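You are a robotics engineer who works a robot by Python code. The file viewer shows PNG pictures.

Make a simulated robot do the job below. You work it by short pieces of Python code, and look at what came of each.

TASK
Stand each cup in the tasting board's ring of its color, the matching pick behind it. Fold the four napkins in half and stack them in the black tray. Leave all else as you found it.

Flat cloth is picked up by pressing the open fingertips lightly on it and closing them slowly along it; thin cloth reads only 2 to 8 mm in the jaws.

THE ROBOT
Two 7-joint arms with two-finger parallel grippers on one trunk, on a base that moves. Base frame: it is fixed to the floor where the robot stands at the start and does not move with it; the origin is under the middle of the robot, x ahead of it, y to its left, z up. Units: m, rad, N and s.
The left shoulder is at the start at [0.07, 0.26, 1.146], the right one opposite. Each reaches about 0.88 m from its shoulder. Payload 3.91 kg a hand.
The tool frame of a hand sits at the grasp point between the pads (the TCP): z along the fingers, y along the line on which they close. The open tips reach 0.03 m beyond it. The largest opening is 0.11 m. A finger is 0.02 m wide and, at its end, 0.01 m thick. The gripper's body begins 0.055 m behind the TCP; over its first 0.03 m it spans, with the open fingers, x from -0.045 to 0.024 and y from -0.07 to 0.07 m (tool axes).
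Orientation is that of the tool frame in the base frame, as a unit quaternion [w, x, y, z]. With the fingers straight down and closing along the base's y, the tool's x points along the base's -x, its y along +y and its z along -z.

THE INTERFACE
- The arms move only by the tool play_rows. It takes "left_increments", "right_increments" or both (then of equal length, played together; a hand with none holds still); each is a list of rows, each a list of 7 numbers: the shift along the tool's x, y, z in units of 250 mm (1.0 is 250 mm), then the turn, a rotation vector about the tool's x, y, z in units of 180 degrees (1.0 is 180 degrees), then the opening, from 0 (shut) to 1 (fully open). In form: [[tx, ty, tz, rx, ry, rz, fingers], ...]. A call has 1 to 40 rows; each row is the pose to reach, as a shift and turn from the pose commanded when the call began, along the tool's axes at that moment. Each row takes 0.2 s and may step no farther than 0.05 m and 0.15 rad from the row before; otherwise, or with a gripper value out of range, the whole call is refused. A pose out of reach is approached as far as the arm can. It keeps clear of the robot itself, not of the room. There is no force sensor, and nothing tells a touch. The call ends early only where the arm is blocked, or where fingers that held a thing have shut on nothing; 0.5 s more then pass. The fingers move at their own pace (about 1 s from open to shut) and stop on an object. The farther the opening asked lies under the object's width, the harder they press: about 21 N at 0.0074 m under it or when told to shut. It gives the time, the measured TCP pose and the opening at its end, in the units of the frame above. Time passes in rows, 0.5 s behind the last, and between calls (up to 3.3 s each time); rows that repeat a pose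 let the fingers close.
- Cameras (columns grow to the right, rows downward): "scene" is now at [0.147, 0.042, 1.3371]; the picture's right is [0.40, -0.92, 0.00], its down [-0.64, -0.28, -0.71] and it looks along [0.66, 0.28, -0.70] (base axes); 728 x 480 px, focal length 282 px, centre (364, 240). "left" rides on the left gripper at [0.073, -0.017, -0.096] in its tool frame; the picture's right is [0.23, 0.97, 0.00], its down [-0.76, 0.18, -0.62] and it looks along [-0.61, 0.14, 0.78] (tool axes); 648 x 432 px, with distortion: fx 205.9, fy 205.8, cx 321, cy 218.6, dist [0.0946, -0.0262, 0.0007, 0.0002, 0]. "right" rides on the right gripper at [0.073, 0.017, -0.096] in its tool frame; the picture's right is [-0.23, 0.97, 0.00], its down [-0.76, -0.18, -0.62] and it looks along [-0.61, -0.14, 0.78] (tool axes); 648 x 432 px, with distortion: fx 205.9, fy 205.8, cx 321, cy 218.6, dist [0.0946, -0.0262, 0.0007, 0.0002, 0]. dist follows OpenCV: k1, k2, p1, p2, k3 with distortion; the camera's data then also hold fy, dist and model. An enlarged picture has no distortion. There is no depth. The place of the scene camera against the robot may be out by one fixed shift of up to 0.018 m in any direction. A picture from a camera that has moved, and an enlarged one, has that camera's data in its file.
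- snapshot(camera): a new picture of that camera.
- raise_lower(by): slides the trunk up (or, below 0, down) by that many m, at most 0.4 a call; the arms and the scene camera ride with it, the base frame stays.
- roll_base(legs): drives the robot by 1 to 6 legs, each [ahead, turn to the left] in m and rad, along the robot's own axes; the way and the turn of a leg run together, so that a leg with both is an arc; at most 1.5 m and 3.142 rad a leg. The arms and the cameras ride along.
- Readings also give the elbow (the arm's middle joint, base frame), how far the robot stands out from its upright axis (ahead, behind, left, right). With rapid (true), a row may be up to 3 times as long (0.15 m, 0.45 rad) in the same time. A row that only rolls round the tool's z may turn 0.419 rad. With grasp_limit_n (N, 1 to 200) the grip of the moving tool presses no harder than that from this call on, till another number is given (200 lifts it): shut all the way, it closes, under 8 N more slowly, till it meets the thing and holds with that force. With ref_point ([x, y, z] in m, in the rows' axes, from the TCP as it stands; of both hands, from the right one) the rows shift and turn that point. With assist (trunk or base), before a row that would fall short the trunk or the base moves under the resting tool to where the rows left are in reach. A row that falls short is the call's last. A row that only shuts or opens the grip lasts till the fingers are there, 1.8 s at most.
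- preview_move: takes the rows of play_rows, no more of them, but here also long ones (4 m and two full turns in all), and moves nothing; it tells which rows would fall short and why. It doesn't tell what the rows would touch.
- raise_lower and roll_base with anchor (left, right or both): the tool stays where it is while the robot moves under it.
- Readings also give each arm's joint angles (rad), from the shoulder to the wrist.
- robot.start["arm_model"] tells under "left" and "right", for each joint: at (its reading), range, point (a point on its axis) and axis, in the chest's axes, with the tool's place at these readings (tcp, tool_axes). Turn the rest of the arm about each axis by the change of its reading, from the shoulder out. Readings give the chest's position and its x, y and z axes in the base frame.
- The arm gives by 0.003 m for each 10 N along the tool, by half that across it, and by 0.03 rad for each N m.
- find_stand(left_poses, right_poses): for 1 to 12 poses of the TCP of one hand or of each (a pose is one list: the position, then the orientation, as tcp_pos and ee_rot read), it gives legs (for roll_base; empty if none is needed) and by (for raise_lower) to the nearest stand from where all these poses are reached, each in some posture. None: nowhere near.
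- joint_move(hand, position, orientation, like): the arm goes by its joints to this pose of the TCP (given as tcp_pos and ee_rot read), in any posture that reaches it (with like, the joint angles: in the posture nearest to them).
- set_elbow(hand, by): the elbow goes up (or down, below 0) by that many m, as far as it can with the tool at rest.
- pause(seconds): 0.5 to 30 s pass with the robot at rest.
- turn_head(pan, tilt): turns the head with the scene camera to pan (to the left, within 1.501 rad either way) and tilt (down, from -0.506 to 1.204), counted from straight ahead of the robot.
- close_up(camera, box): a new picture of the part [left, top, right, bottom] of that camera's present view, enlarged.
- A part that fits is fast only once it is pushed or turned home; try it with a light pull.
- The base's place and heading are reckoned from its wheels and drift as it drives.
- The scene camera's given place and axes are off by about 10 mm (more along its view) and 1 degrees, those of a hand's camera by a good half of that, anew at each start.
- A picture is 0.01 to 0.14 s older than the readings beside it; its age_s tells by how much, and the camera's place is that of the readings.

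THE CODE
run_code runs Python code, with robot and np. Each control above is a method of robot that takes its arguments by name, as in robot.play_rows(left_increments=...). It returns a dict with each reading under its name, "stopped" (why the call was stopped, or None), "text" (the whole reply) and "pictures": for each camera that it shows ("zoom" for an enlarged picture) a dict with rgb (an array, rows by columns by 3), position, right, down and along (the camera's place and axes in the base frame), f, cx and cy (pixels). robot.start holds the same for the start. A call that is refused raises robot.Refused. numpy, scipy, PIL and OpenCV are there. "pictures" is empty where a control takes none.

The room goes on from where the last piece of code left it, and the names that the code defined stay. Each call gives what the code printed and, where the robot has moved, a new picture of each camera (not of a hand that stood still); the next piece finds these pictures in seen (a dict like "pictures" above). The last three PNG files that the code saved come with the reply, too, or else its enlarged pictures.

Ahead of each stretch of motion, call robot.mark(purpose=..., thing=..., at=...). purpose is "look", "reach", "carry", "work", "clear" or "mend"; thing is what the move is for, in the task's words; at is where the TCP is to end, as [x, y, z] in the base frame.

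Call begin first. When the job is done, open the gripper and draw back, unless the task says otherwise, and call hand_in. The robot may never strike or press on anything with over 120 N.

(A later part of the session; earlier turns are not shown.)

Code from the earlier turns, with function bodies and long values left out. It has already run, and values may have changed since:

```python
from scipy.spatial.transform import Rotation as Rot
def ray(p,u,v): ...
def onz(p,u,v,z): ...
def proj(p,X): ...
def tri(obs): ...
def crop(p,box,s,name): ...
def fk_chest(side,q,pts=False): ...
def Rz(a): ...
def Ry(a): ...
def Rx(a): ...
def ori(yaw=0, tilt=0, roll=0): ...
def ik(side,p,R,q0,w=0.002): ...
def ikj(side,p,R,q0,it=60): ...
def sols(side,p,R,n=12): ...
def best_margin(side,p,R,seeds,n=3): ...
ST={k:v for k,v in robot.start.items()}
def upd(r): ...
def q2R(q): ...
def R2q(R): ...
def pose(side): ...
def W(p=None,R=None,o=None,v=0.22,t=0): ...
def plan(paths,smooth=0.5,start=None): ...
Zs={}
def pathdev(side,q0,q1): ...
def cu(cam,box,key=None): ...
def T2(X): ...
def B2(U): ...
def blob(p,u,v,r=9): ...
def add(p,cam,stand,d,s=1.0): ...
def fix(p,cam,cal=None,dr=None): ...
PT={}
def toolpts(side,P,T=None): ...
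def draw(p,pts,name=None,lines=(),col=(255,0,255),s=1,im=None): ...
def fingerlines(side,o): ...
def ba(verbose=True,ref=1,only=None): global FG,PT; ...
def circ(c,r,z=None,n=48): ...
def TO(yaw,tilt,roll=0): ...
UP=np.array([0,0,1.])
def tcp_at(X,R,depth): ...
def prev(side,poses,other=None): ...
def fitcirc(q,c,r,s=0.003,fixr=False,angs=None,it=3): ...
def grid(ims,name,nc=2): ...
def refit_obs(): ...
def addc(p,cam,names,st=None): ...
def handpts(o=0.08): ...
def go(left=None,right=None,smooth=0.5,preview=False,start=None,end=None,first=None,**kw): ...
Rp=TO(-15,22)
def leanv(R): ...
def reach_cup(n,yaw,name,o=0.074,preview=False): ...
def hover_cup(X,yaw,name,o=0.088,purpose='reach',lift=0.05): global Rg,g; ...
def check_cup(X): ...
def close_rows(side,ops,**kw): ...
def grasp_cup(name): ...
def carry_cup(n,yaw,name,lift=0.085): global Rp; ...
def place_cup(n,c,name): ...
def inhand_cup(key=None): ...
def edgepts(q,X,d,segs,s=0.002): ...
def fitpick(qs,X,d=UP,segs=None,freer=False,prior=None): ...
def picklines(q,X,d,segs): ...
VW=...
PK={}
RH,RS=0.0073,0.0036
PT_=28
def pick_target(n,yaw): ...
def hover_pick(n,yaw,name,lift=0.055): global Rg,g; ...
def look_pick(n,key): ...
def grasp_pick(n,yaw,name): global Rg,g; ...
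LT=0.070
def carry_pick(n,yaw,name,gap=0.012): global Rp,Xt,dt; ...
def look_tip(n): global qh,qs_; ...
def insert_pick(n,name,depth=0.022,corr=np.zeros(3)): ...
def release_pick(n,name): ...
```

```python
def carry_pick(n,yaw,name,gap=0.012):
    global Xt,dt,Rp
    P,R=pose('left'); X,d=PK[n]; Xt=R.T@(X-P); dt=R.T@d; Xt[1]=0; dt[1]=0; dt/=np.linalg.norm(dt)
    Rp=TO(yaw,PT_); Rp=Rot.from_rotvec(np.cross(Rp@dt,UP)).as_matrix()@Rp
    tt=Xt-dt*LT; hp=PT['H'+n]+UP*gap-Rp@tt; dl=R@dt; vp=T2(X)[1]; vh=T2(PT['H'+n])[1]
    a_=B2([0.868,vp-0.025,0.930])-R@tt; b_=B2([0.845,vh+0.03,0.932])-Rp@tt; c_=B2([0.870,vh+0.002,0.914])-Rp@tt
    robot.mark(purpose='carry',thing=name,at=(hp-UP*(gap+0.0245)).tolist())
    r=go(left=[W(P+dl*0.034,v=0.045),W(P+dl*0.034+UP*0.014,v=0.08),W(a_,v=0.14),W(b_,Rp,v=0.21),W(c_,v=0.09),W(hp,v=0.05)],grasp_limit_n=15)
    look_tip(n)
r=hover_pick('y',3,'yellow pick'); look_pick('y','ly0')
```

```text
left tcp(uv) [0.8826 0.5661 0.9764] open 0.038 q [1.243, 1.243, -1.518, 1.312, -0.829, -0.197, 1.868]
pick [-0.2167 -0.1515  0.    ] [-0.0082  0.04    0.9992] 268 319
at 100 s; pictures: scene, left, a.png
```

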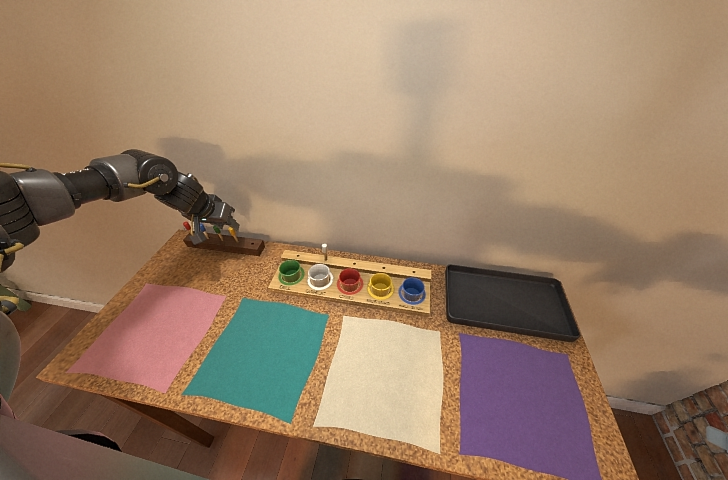

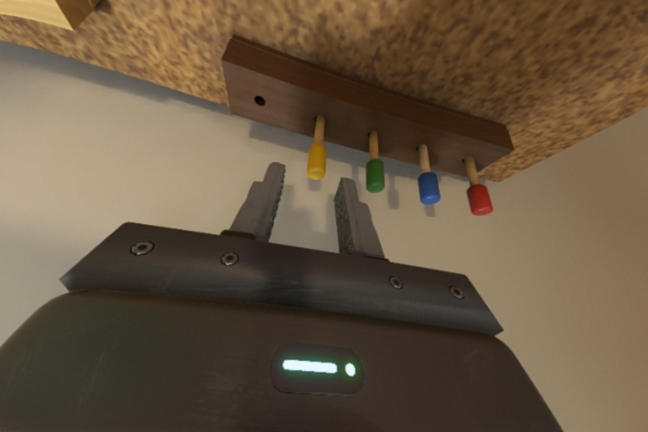

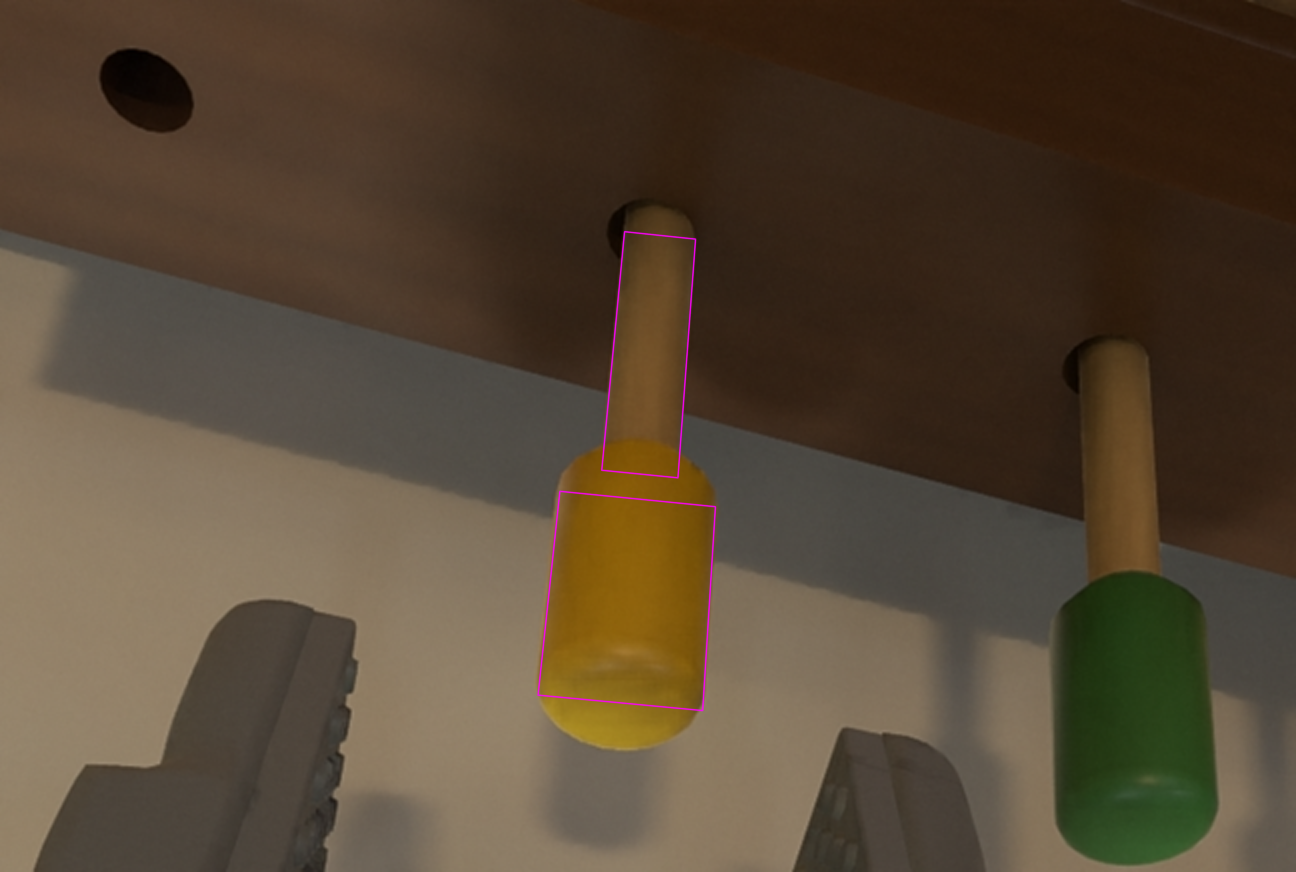

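```python
cu('left',[350,115,515,225],'l14')
for n in 'gbr': VW[n]=VW[n]+['l14']
grasp_pick('y',3,'yellow pick')
cu('left',[355,140,525,253],'l15')
for n in 'gbr': VW[n]=VW[n]+['l15']
if 0.012<ST['left_opening']<0.016: carry_pick('y',-18,'yellow pick')
```

```text
left tcp(uv) [0.8949 0.5665 0.9384] open 0.032 q [1.204, 1.173, -1.585, 1.192, -0.726, -0.147, 1.85]
err [ 0.3746 -0.2178 -0.8442]
left open 0.0143
left tcp(uv) [0.8706 0.1007 0.9807] open 0.014 q [1.365, 0.461, -1.573, 1.449, -1.117, -0.538, 2.365]
at 109 s; pictures: scene, left, a.png
```

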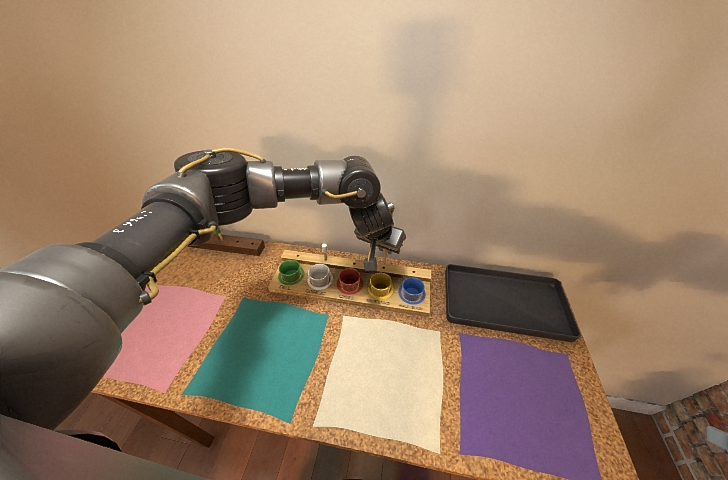

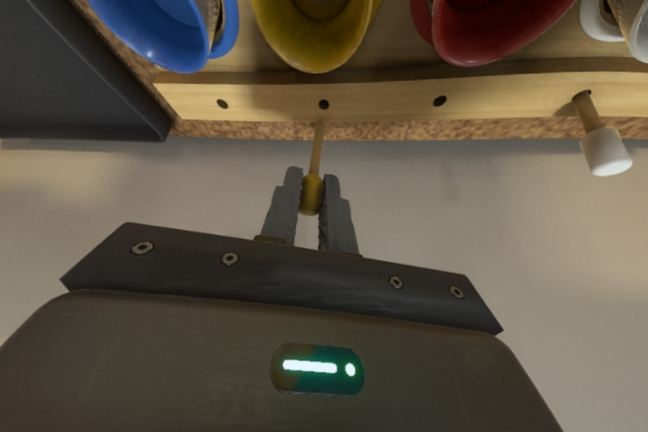

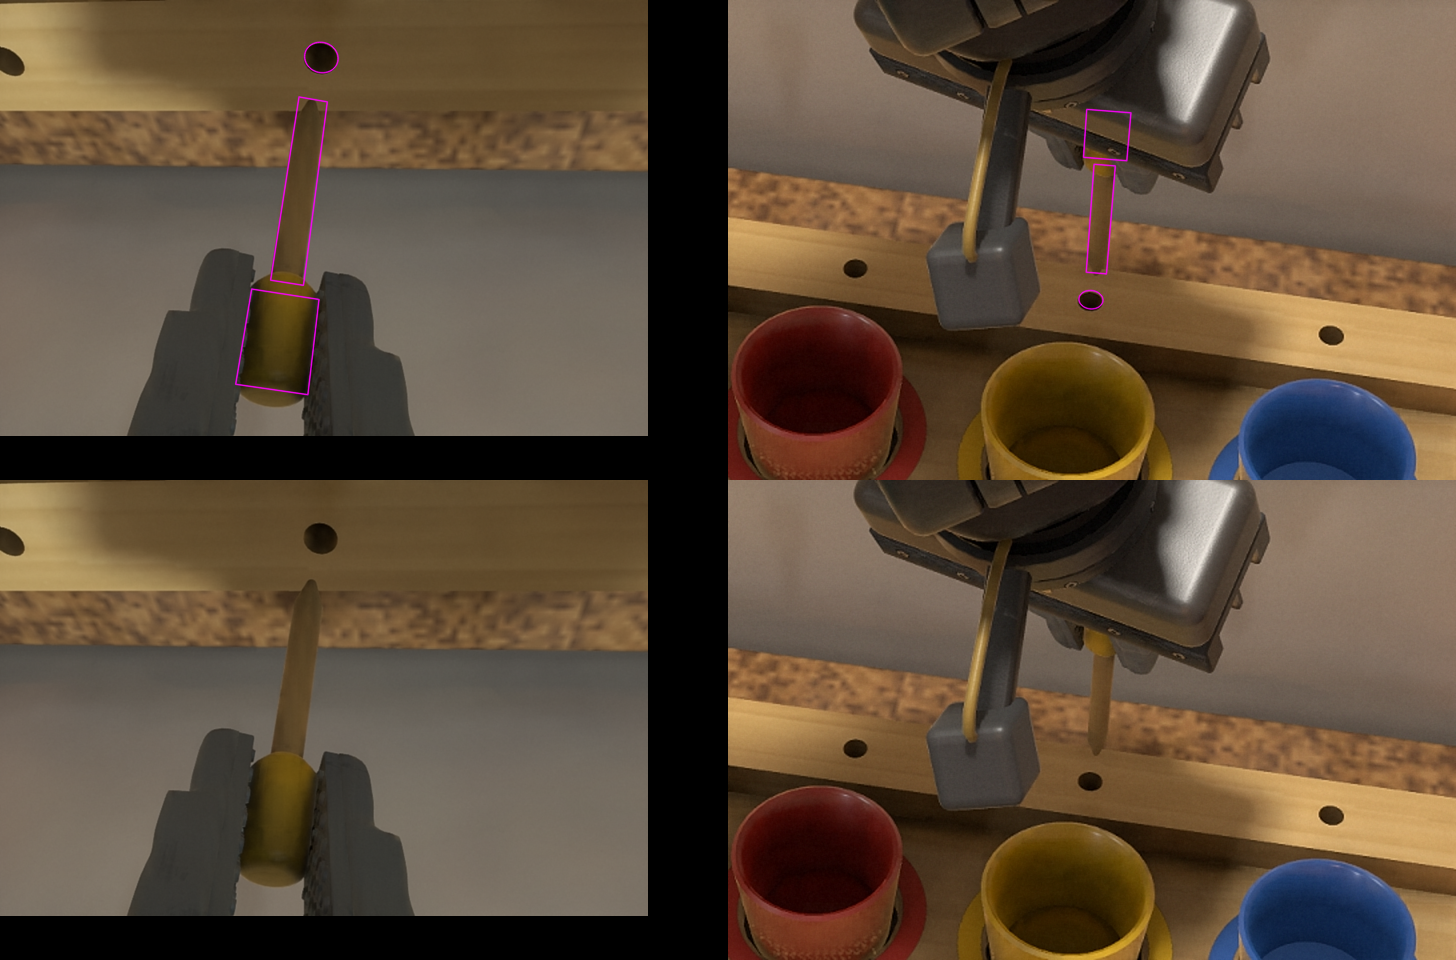

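```python
def insert_pick(n,name,depth=0.0243):
    P,R=pose('left'); er=Rot.from_matrix(R@Rp.T).as_rotvec(); Ru=R if np.linalg.norm(er)<0.012 else Rp
    T=PT['H'+n]-Ru@(Xt-dt*LT); print('to hole',T2(T-P)*1000,er)
    robot.mark(purpose='carry',thing=name,at=(T-UP*depth).tolist())
    go(left=[W(T+UP*0.004,Ru,v=0.03),W(T-UP*depth,v=0.03)],smooth=0.4)
    print('err',T2(pose('left')[0]-(T-UP*depth))*1000)
    look_tip(n)
insert_pick('y','yellow pick')
```

```text
to hole [ -2.238    1.0337 -12.2393] [-0.0015 -0.0038  0.0082]
left tcp(uv) [0.8685 0.1023 0.9449] open 0.014 q [1.302, 0.457, -1.59, 1.41, -1.031, -0.565, 2.302]
err [0.1611 0.5962 0.7393]
at 111 s; pictures: scene, left, a.png
```

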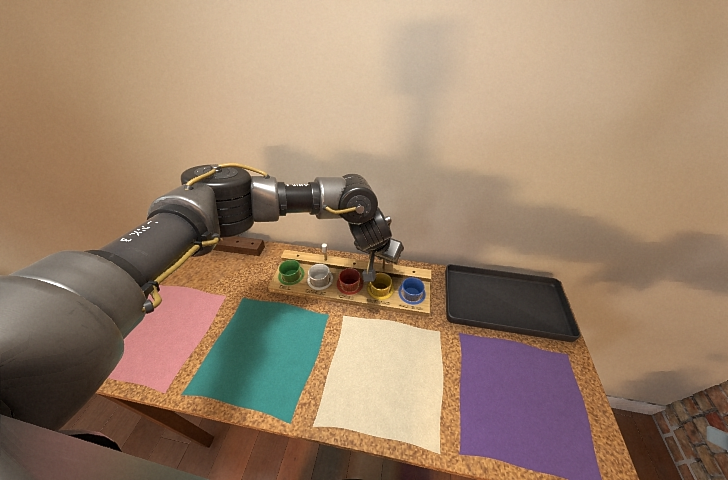

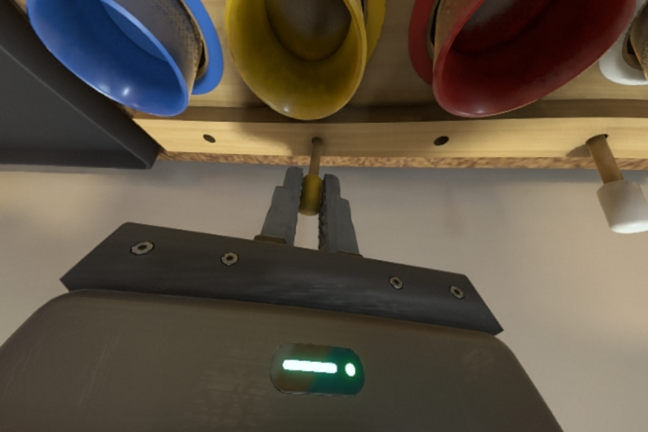

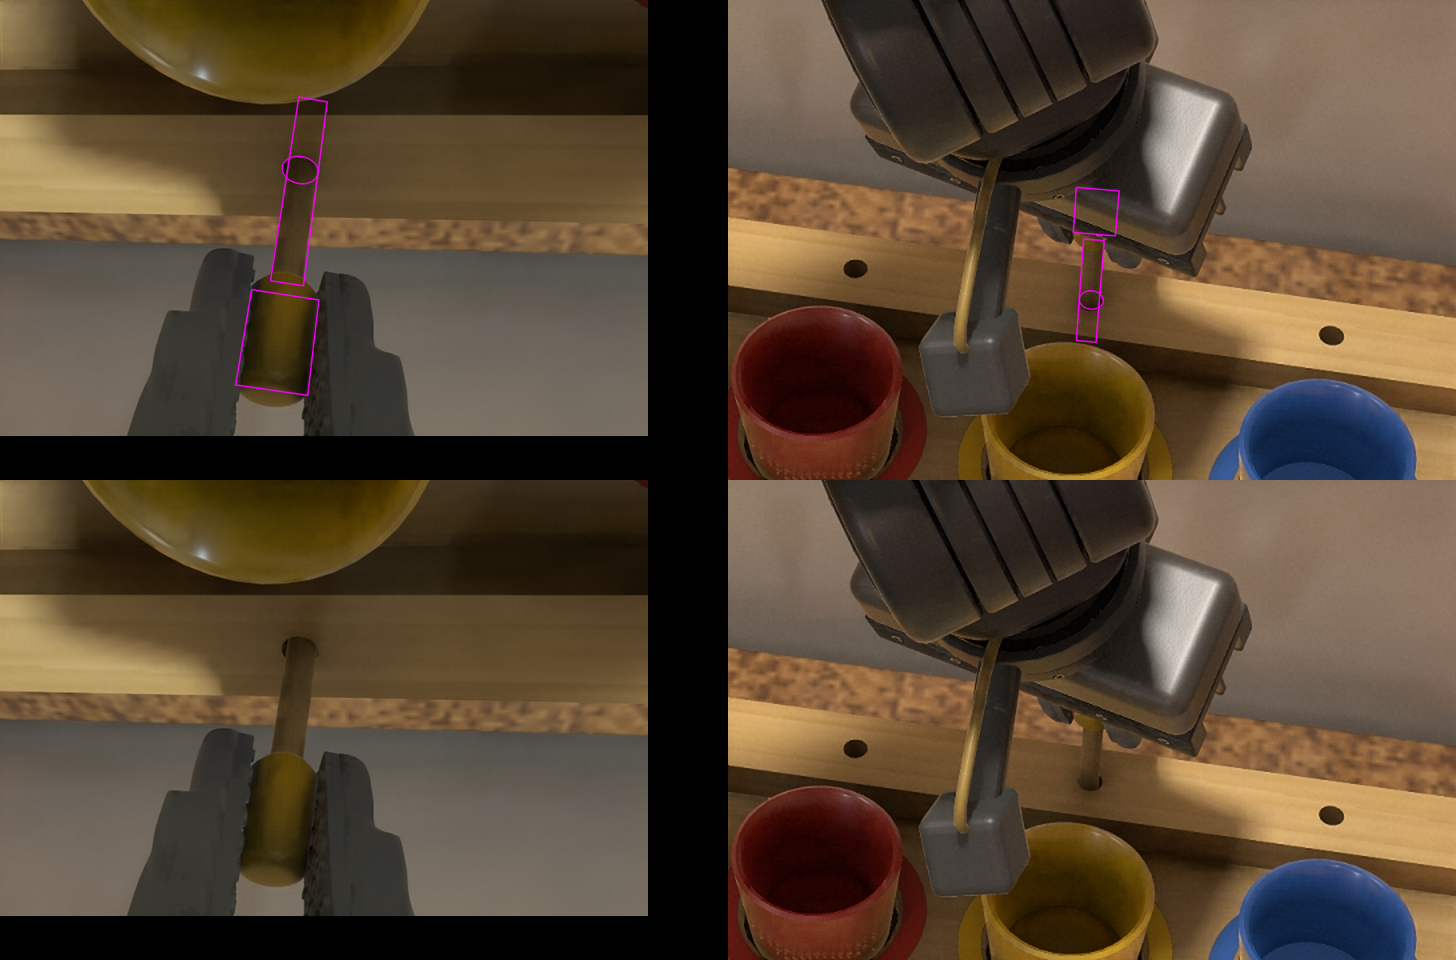

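```python
release_pick('y','yellow pick')
r=hover_pick('g',5,'green pick',lift=0.058); look_pick('g','lg0')
```

```text
left open 0.0341
left tcp(uv) [0.882  0.6152 0.9756] open 0.038 q [1.255, 1.262, -1.562, 1.185, -0.791, -0.096, 1.801]
pick [1.9966 0.7519 0.    ] [-0.0105  0.0385  0.9992] 253 315
at 116 s; pictures: scene, left, a.png
```

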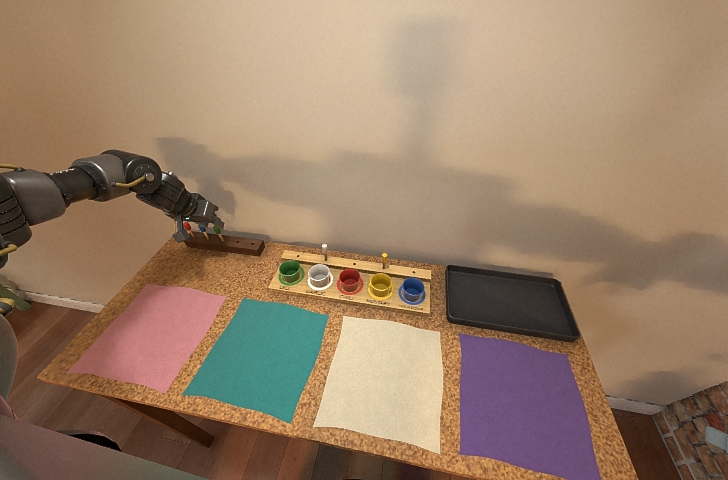

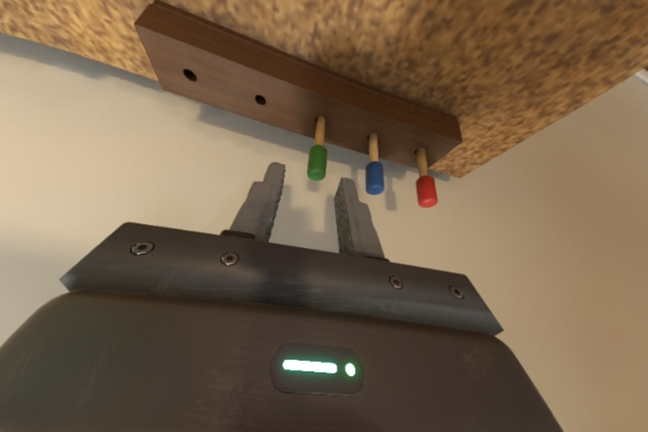

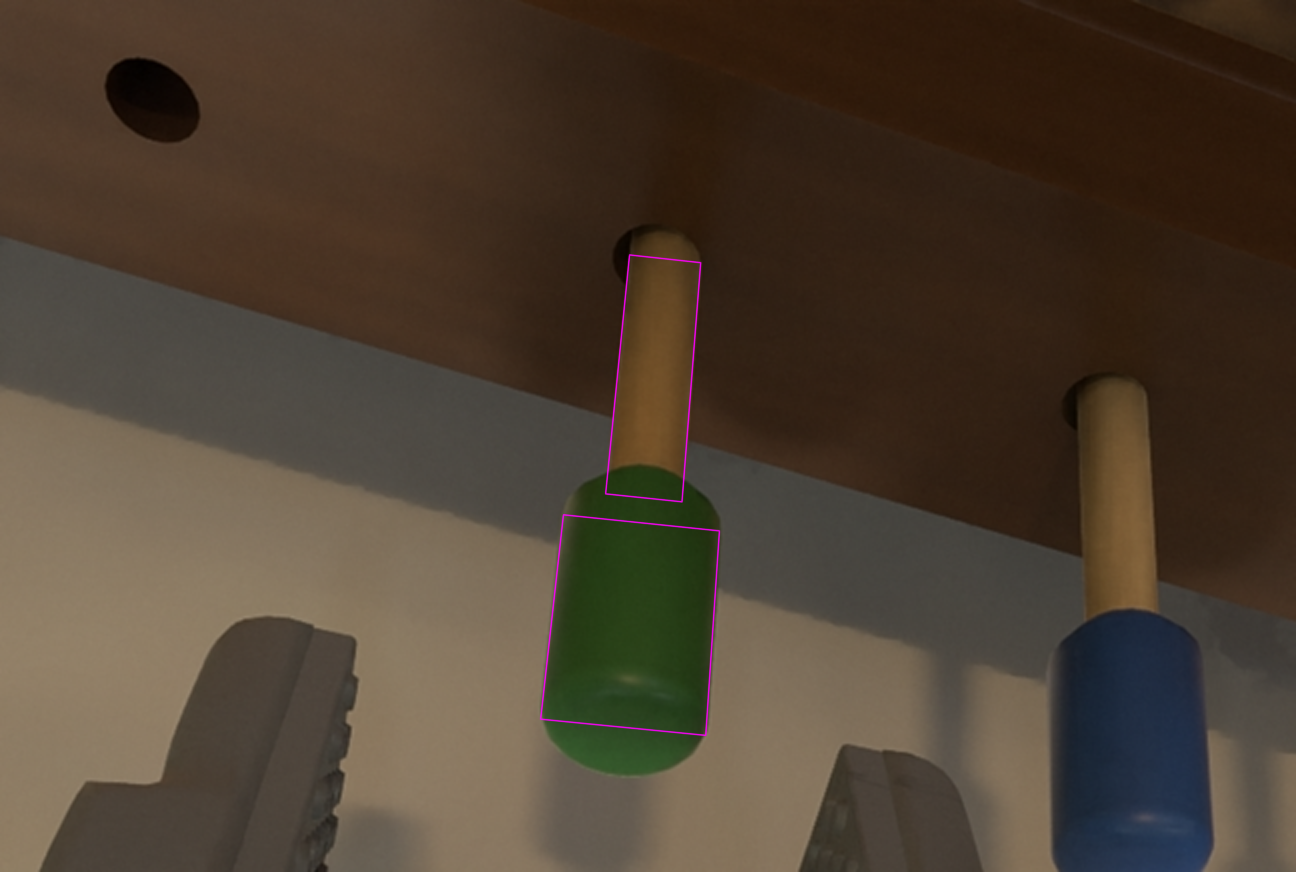

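```python
cu('left',[340,120,475,210],'l16')
grasp_pick('g',5,'green pick')
cu('left',[345,140,495,240],'l17')
for n in 'br': VW[n]=VW[n]+['l16','l17']
if 0.012<ST['left_opening']<0.016: carry_pick('g',-5,'green pick')
for n in 'br':
    X,d,rad,a,b=fitpick([fix(Zs[k],'scene' if k[0]=='s' else 'left') for k in VW[n]],PK[n][0]+B2([0.0015,0.0005,0]),PK[n][1]); PK[n]=(X,d); print(n,T2(X),T2(d),a,b)
```

```text
left tcp(uv) [0.8939 0.6157 0.9386] open 0.032 q [1.178, 1.185, -1.567, 1.059, -0.705, -0.061, 1.782]
err [ 0.4184 -0.527  -0.6442]
left open 0.0143
left tcp(uv) [0.8688 0.3583 0.9804] open 0.0143 q [1.302, 1.011, -1.539, 1.644, -0.998, -0.476, 2.217]
b [0.8998 0.6691 0.926 ] [-0.0171  0.0332  0.9993] 252 318
r [0.8994 0.7191 0.926 ] [-0.0192  0.0276  0.9994] 279 353
at 123 s; pictures: scene, left, a.png
```

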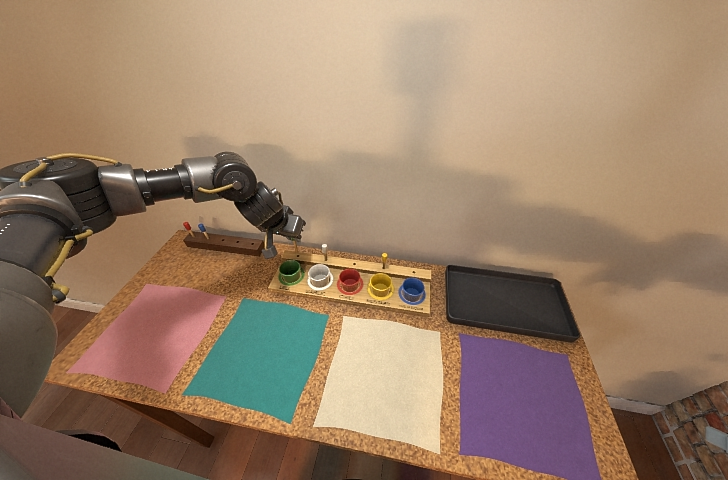

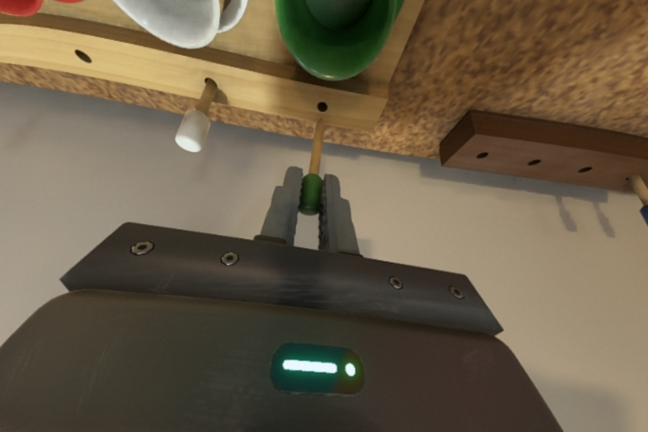

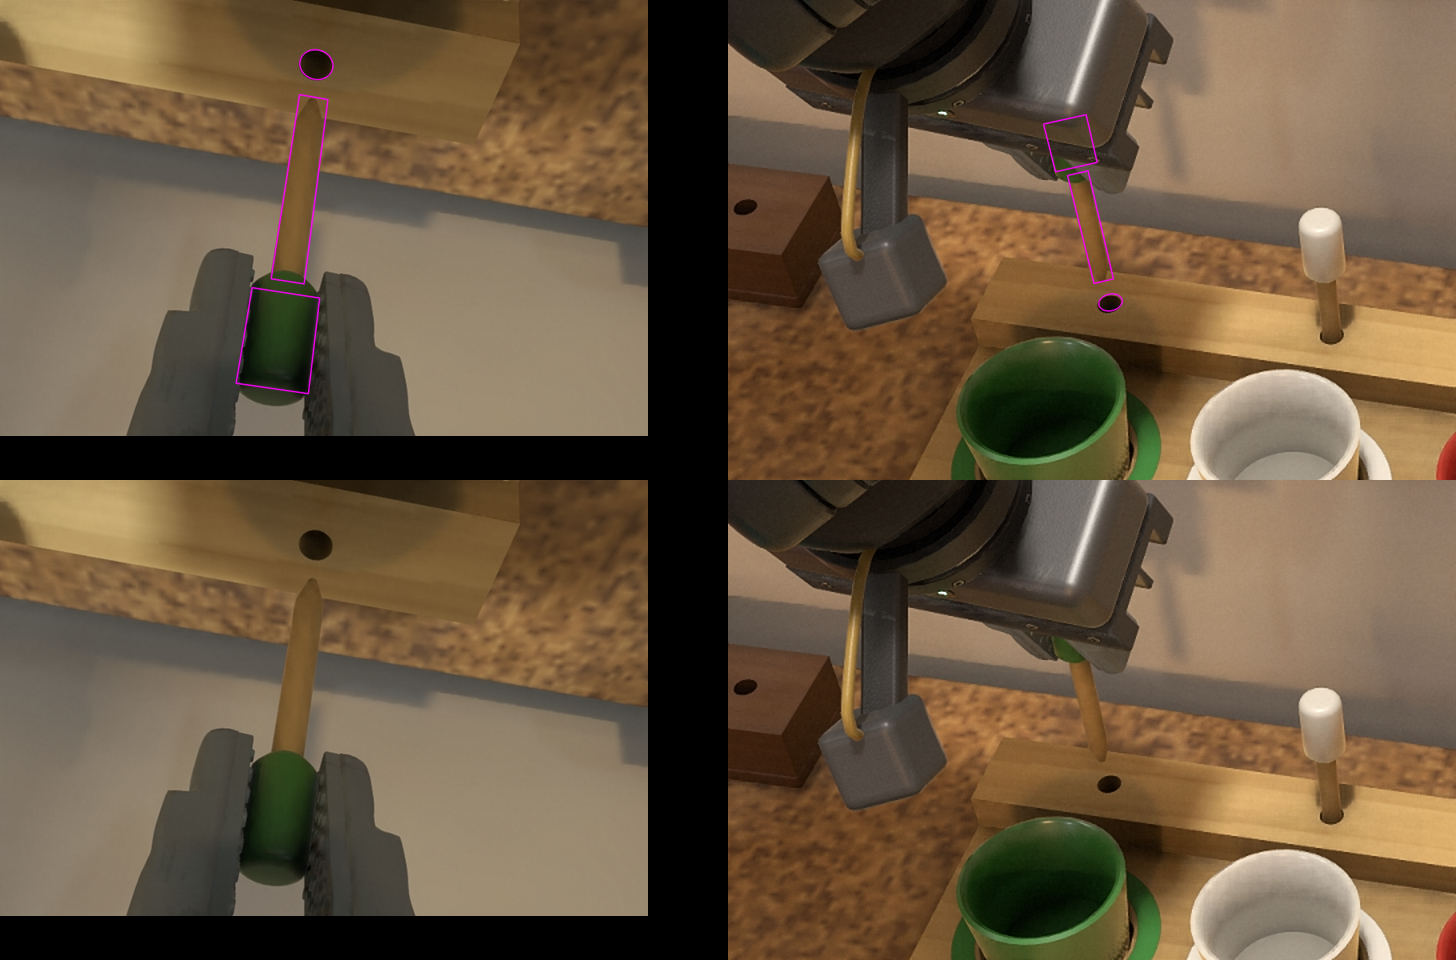

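```python
insert_pick('g','green pick')
```

```text
to hole [  0.3497  -0.4934 -11.9215] [ 0.0017 -0.0018 -0.0036]
left tcp(uv) [0.8697 0.3572 0.944 ] open 0.0143 q [1.227, 0.986, -1.55, 1.587, -0.899, -0.492, 2.155]
err [ 0.5331 -0.5413 -0.1785]
at 125 s; pictures: scene, left, a.png
```

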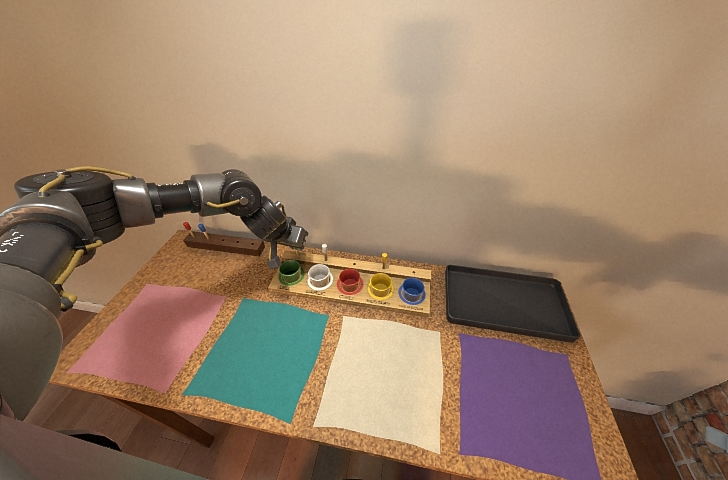

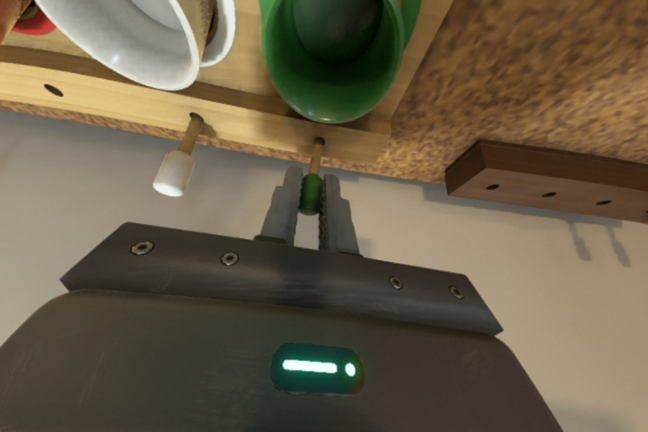

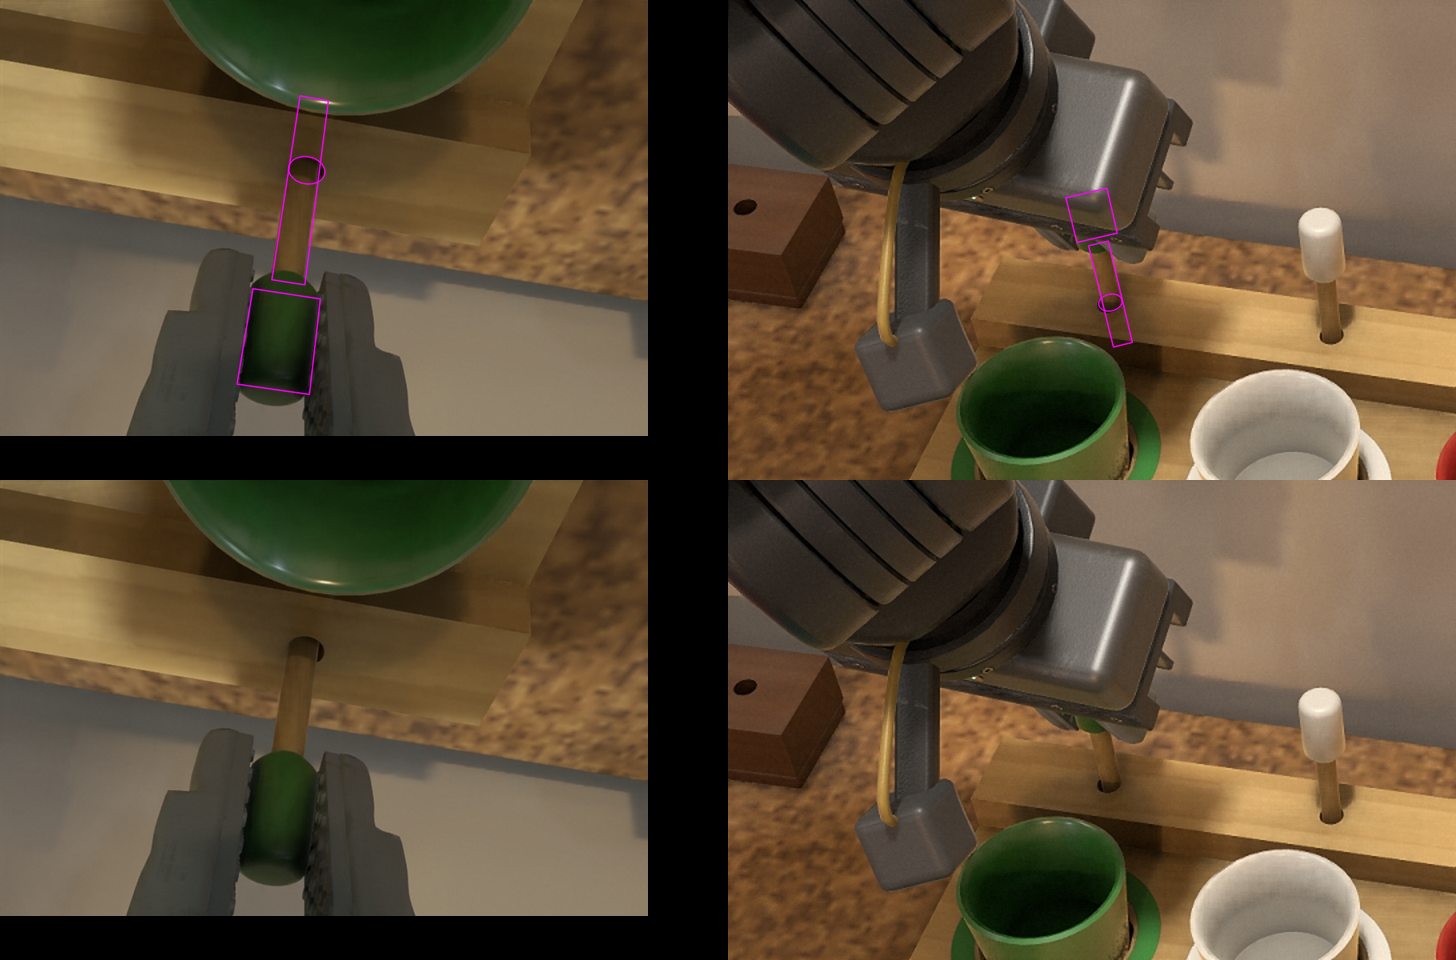

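```python
release_pick('g','green pick')
r=hover_pick('b',8,'blue pick',lift=0.058); look_pick('b','lb0')
prev('left',[pick_target('b',8),pick_target('r',14),(pick_target('r',14)[0]+UP*0.05,TO(14,28))])
```

```text
left open 0.0343
left tcp(uv) [0.8809 0.6647 0.9753] open 0.0382 q [1.237, 1.258, -1.541, 1.026, -0.792, -0.023, 1.74]
pick [0.2826 0.2364 0.    ] [-0.0097  0.0394  0.9992] 331 397
every row is in reach
at 128 s; pictures: scene, left, a.png
```

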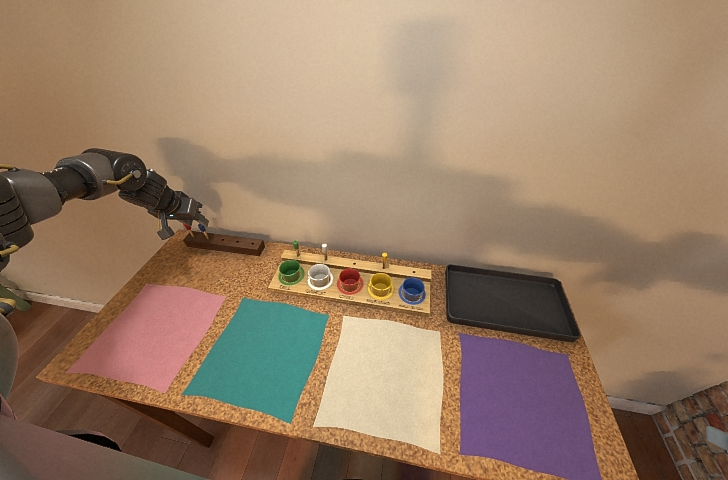

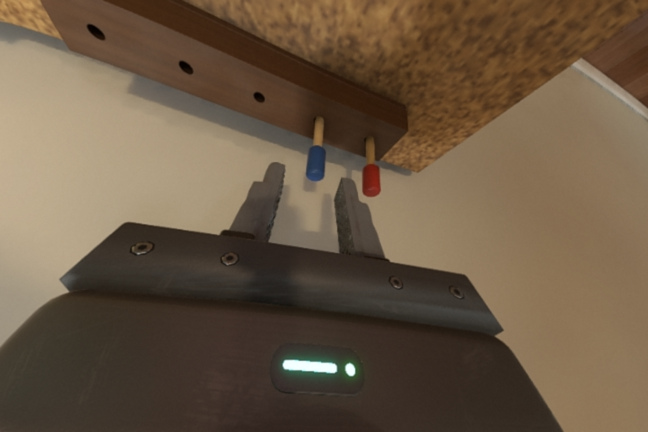

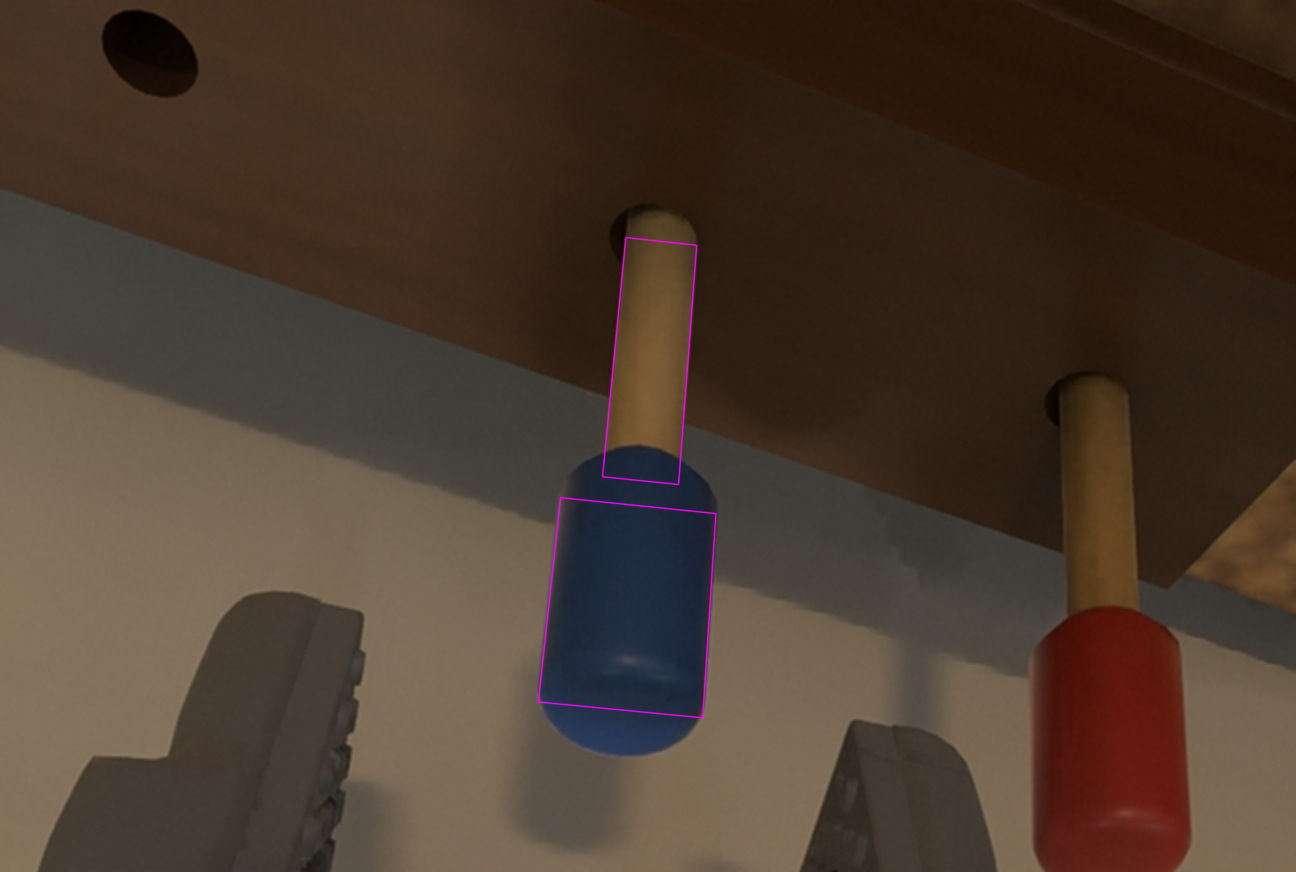

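```python
def carry_pick(n,yaw,name,gap=0.012):
    global Xt,dt,Rp
    P,R=pose('left'); X,d=PK[n]; Xt=R.T@(X-P); dt=R.T@d; Xt[1]=0; dt[1]=0; dt/=np.linalg.norm(dt)
    Rp=TO(yaw,PT_); Rp=Rot.from_rotvec(np.cross(Rp@dt,UP)).as_matrix()@Rp
    tt=Xt-dt*LT; hp=PT['H'+n]+UP*gap-Rp@tt; dl=R@dt; vp=T2(X)[1]; vh=T2(PT['H'+n])[1]
    a_=B2([0.852,vp-0.07,0.942])-R@tt; b_=B2([0.838,vh+0.03,0.945])-Rp@tt; c_=B2([0.868,vh+0.002,0.918])-Rp@tt
    robot.mark(purpose='carry',thing=name,at=(hp-UP*(gap+0.0245)).tolist())
    r=go(left=[W(P+dl*0.034,v=0.045),W(P+dl*0.034+UP*0.014,v=0.08),W(a_,v=0.15),W(b_,Rp,v=0.21),W(c_,v=0.09),W(hp,v=0.05)],grasp_limit_n=15)
    look_tip(n)
grasp_pick('b',8,'blue pick')
cu('left',[320,135,455,225],'l18'); VW['r']=VW['r']+['l18']
if 0.012<ST['left_opening']<0.016: carry_pick('b',-20,'blue pick')
```

```text
left tcp(uv) [0.8938 0.6656 0.9393] open 0.0322 q [1.159, 1.173, -1.543, 0.876, -0.705, 0.045, 1.712]
err [ 0.3075 -0.3997  0.0558]
left open 0.0143
left tcp(uv) [0.8663 0.0152 0.979 ] open 0.0143 q [1.382, 0.253, -1.607, 1.272, -1.096, -0.515, 2.358]
at 138 s; pictures: scene, left, a.png
```

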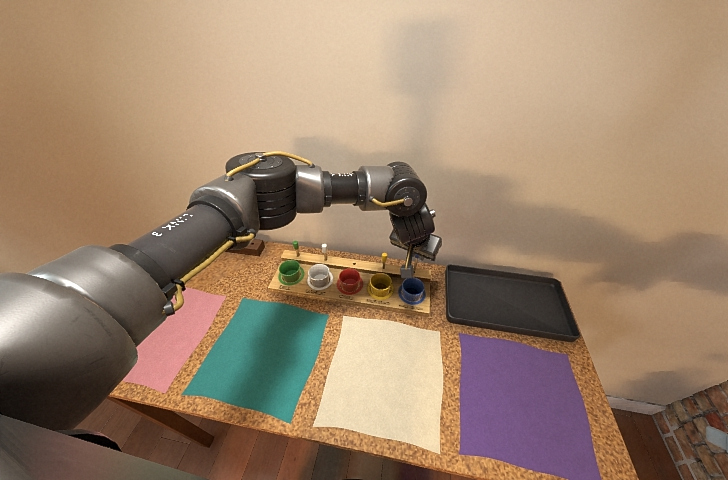

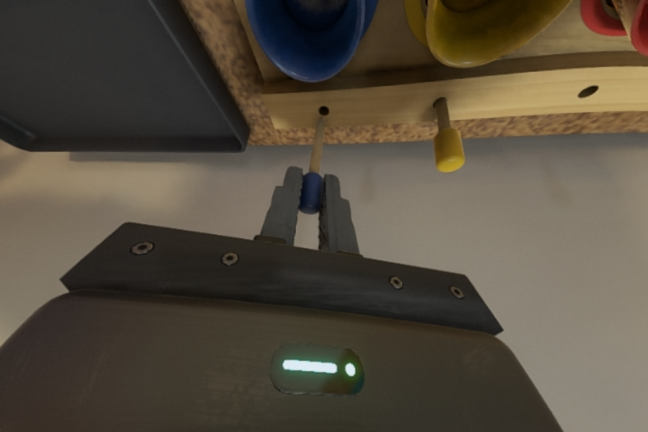

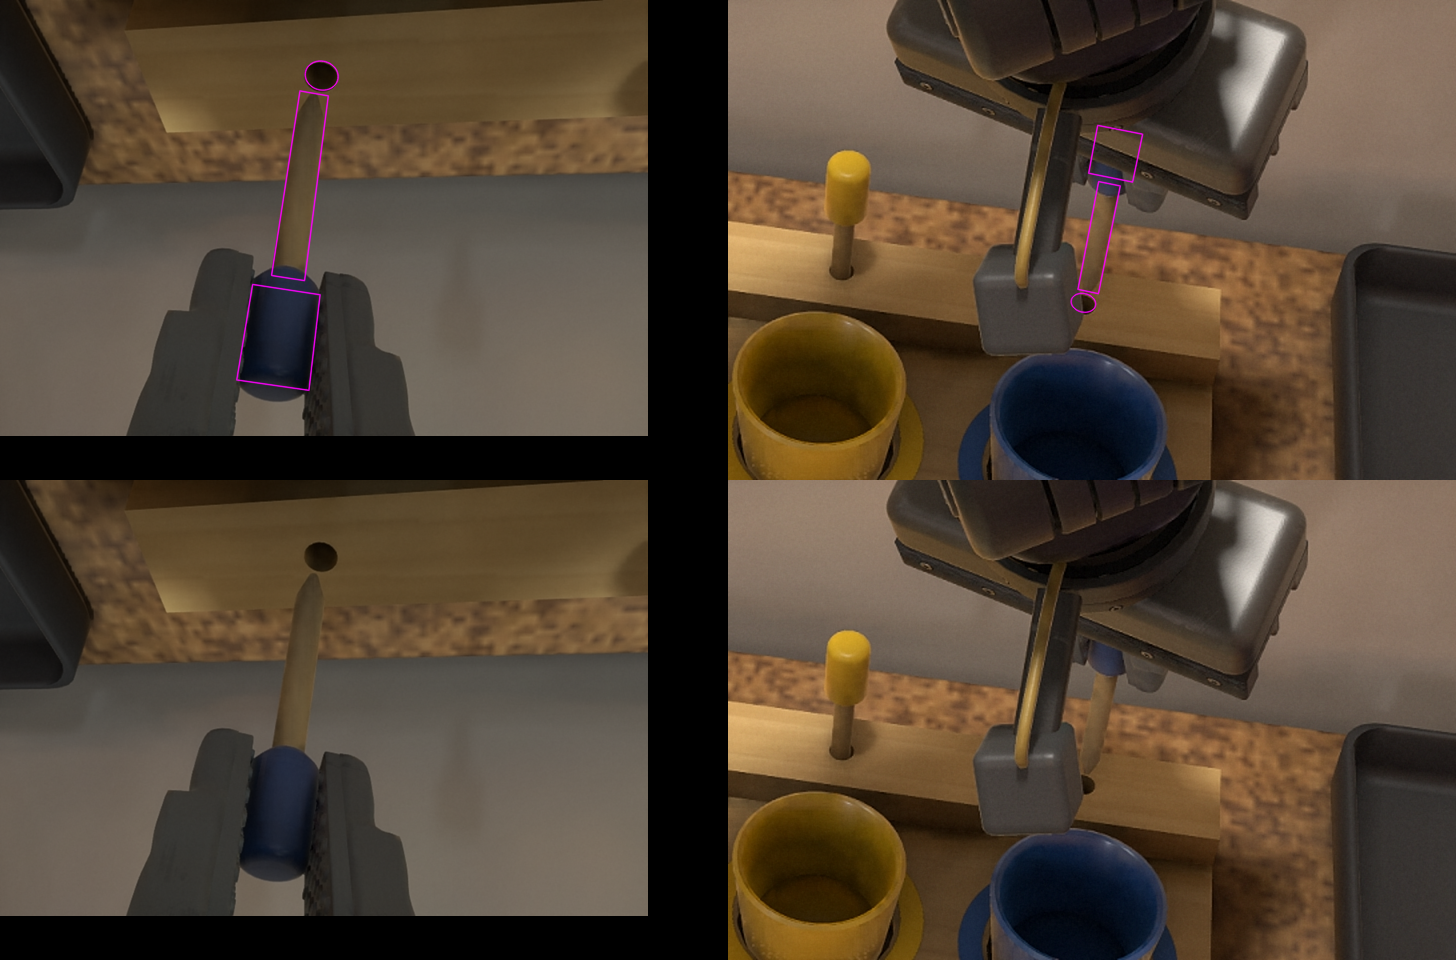

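```python
insert_pick('b','blue pick')
```

```text
to hole [ 2.89    0.5709 -9.8291] [-0.0014  0.0027 -0.0045]
left tcp(uv) [0.8693 0.0158 0.9449] open 0.0143 q [1.326, 0.241, -1.628, 1.21, -1.011, -0.524, 2.286]
err [0.1361 0.0395 0.0291]
at 139 s; pictures: scene, left, a.png
```

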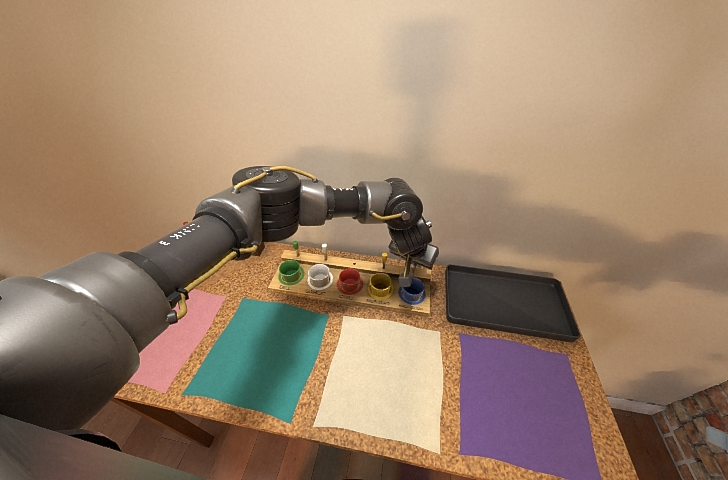

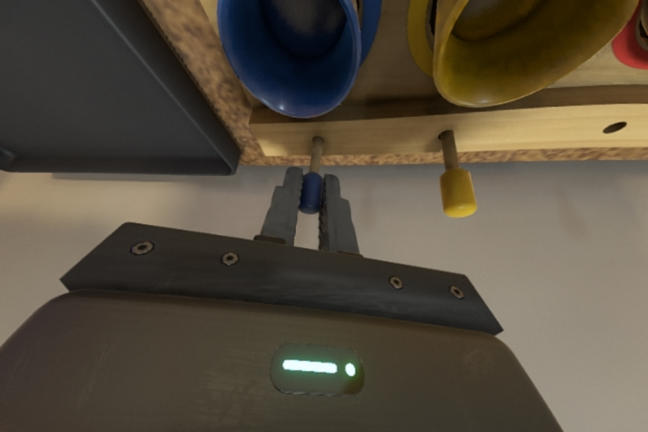

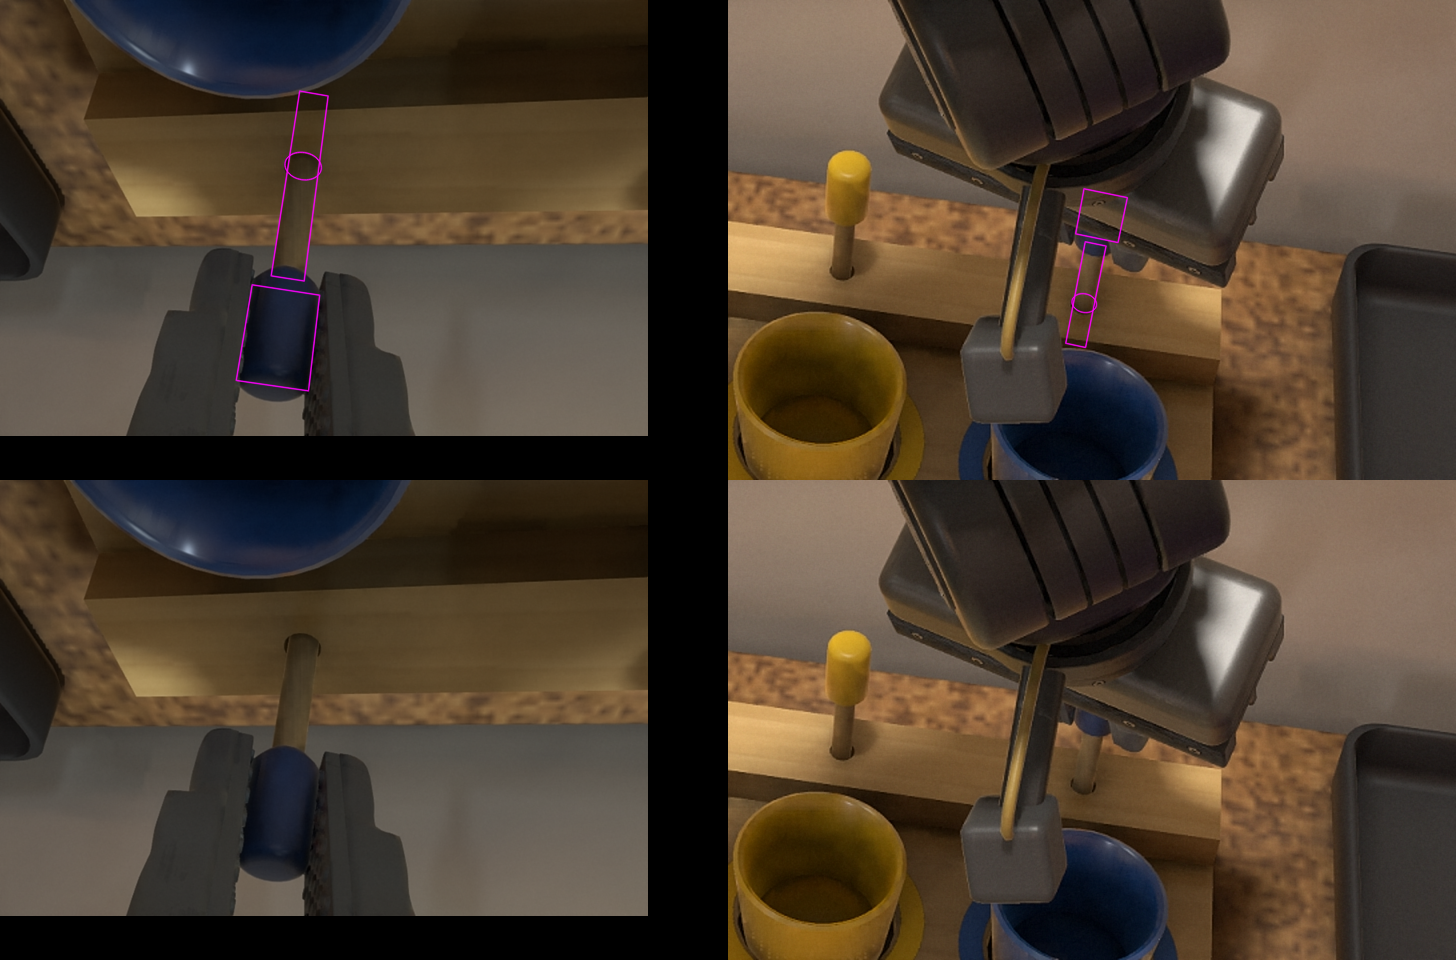

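```python
release_pick('b','blue pick')
r=hover_pick('r',14,'red pick',lift=0.06); look_pick('r','lr0')
```

```text
left open 0.0343
left tcp(uv) [0.8806 0.713  0.9777] open 0.0382 q [1.278, 1.225, -1.613, 0.836, -0.782, 0.061, 1.74]
pick [0.3045 0.3487 0.    ] [-0.0058  0.0435  0.999 ] 394 474
at 145 s; pictures: scene, left, a.png
```

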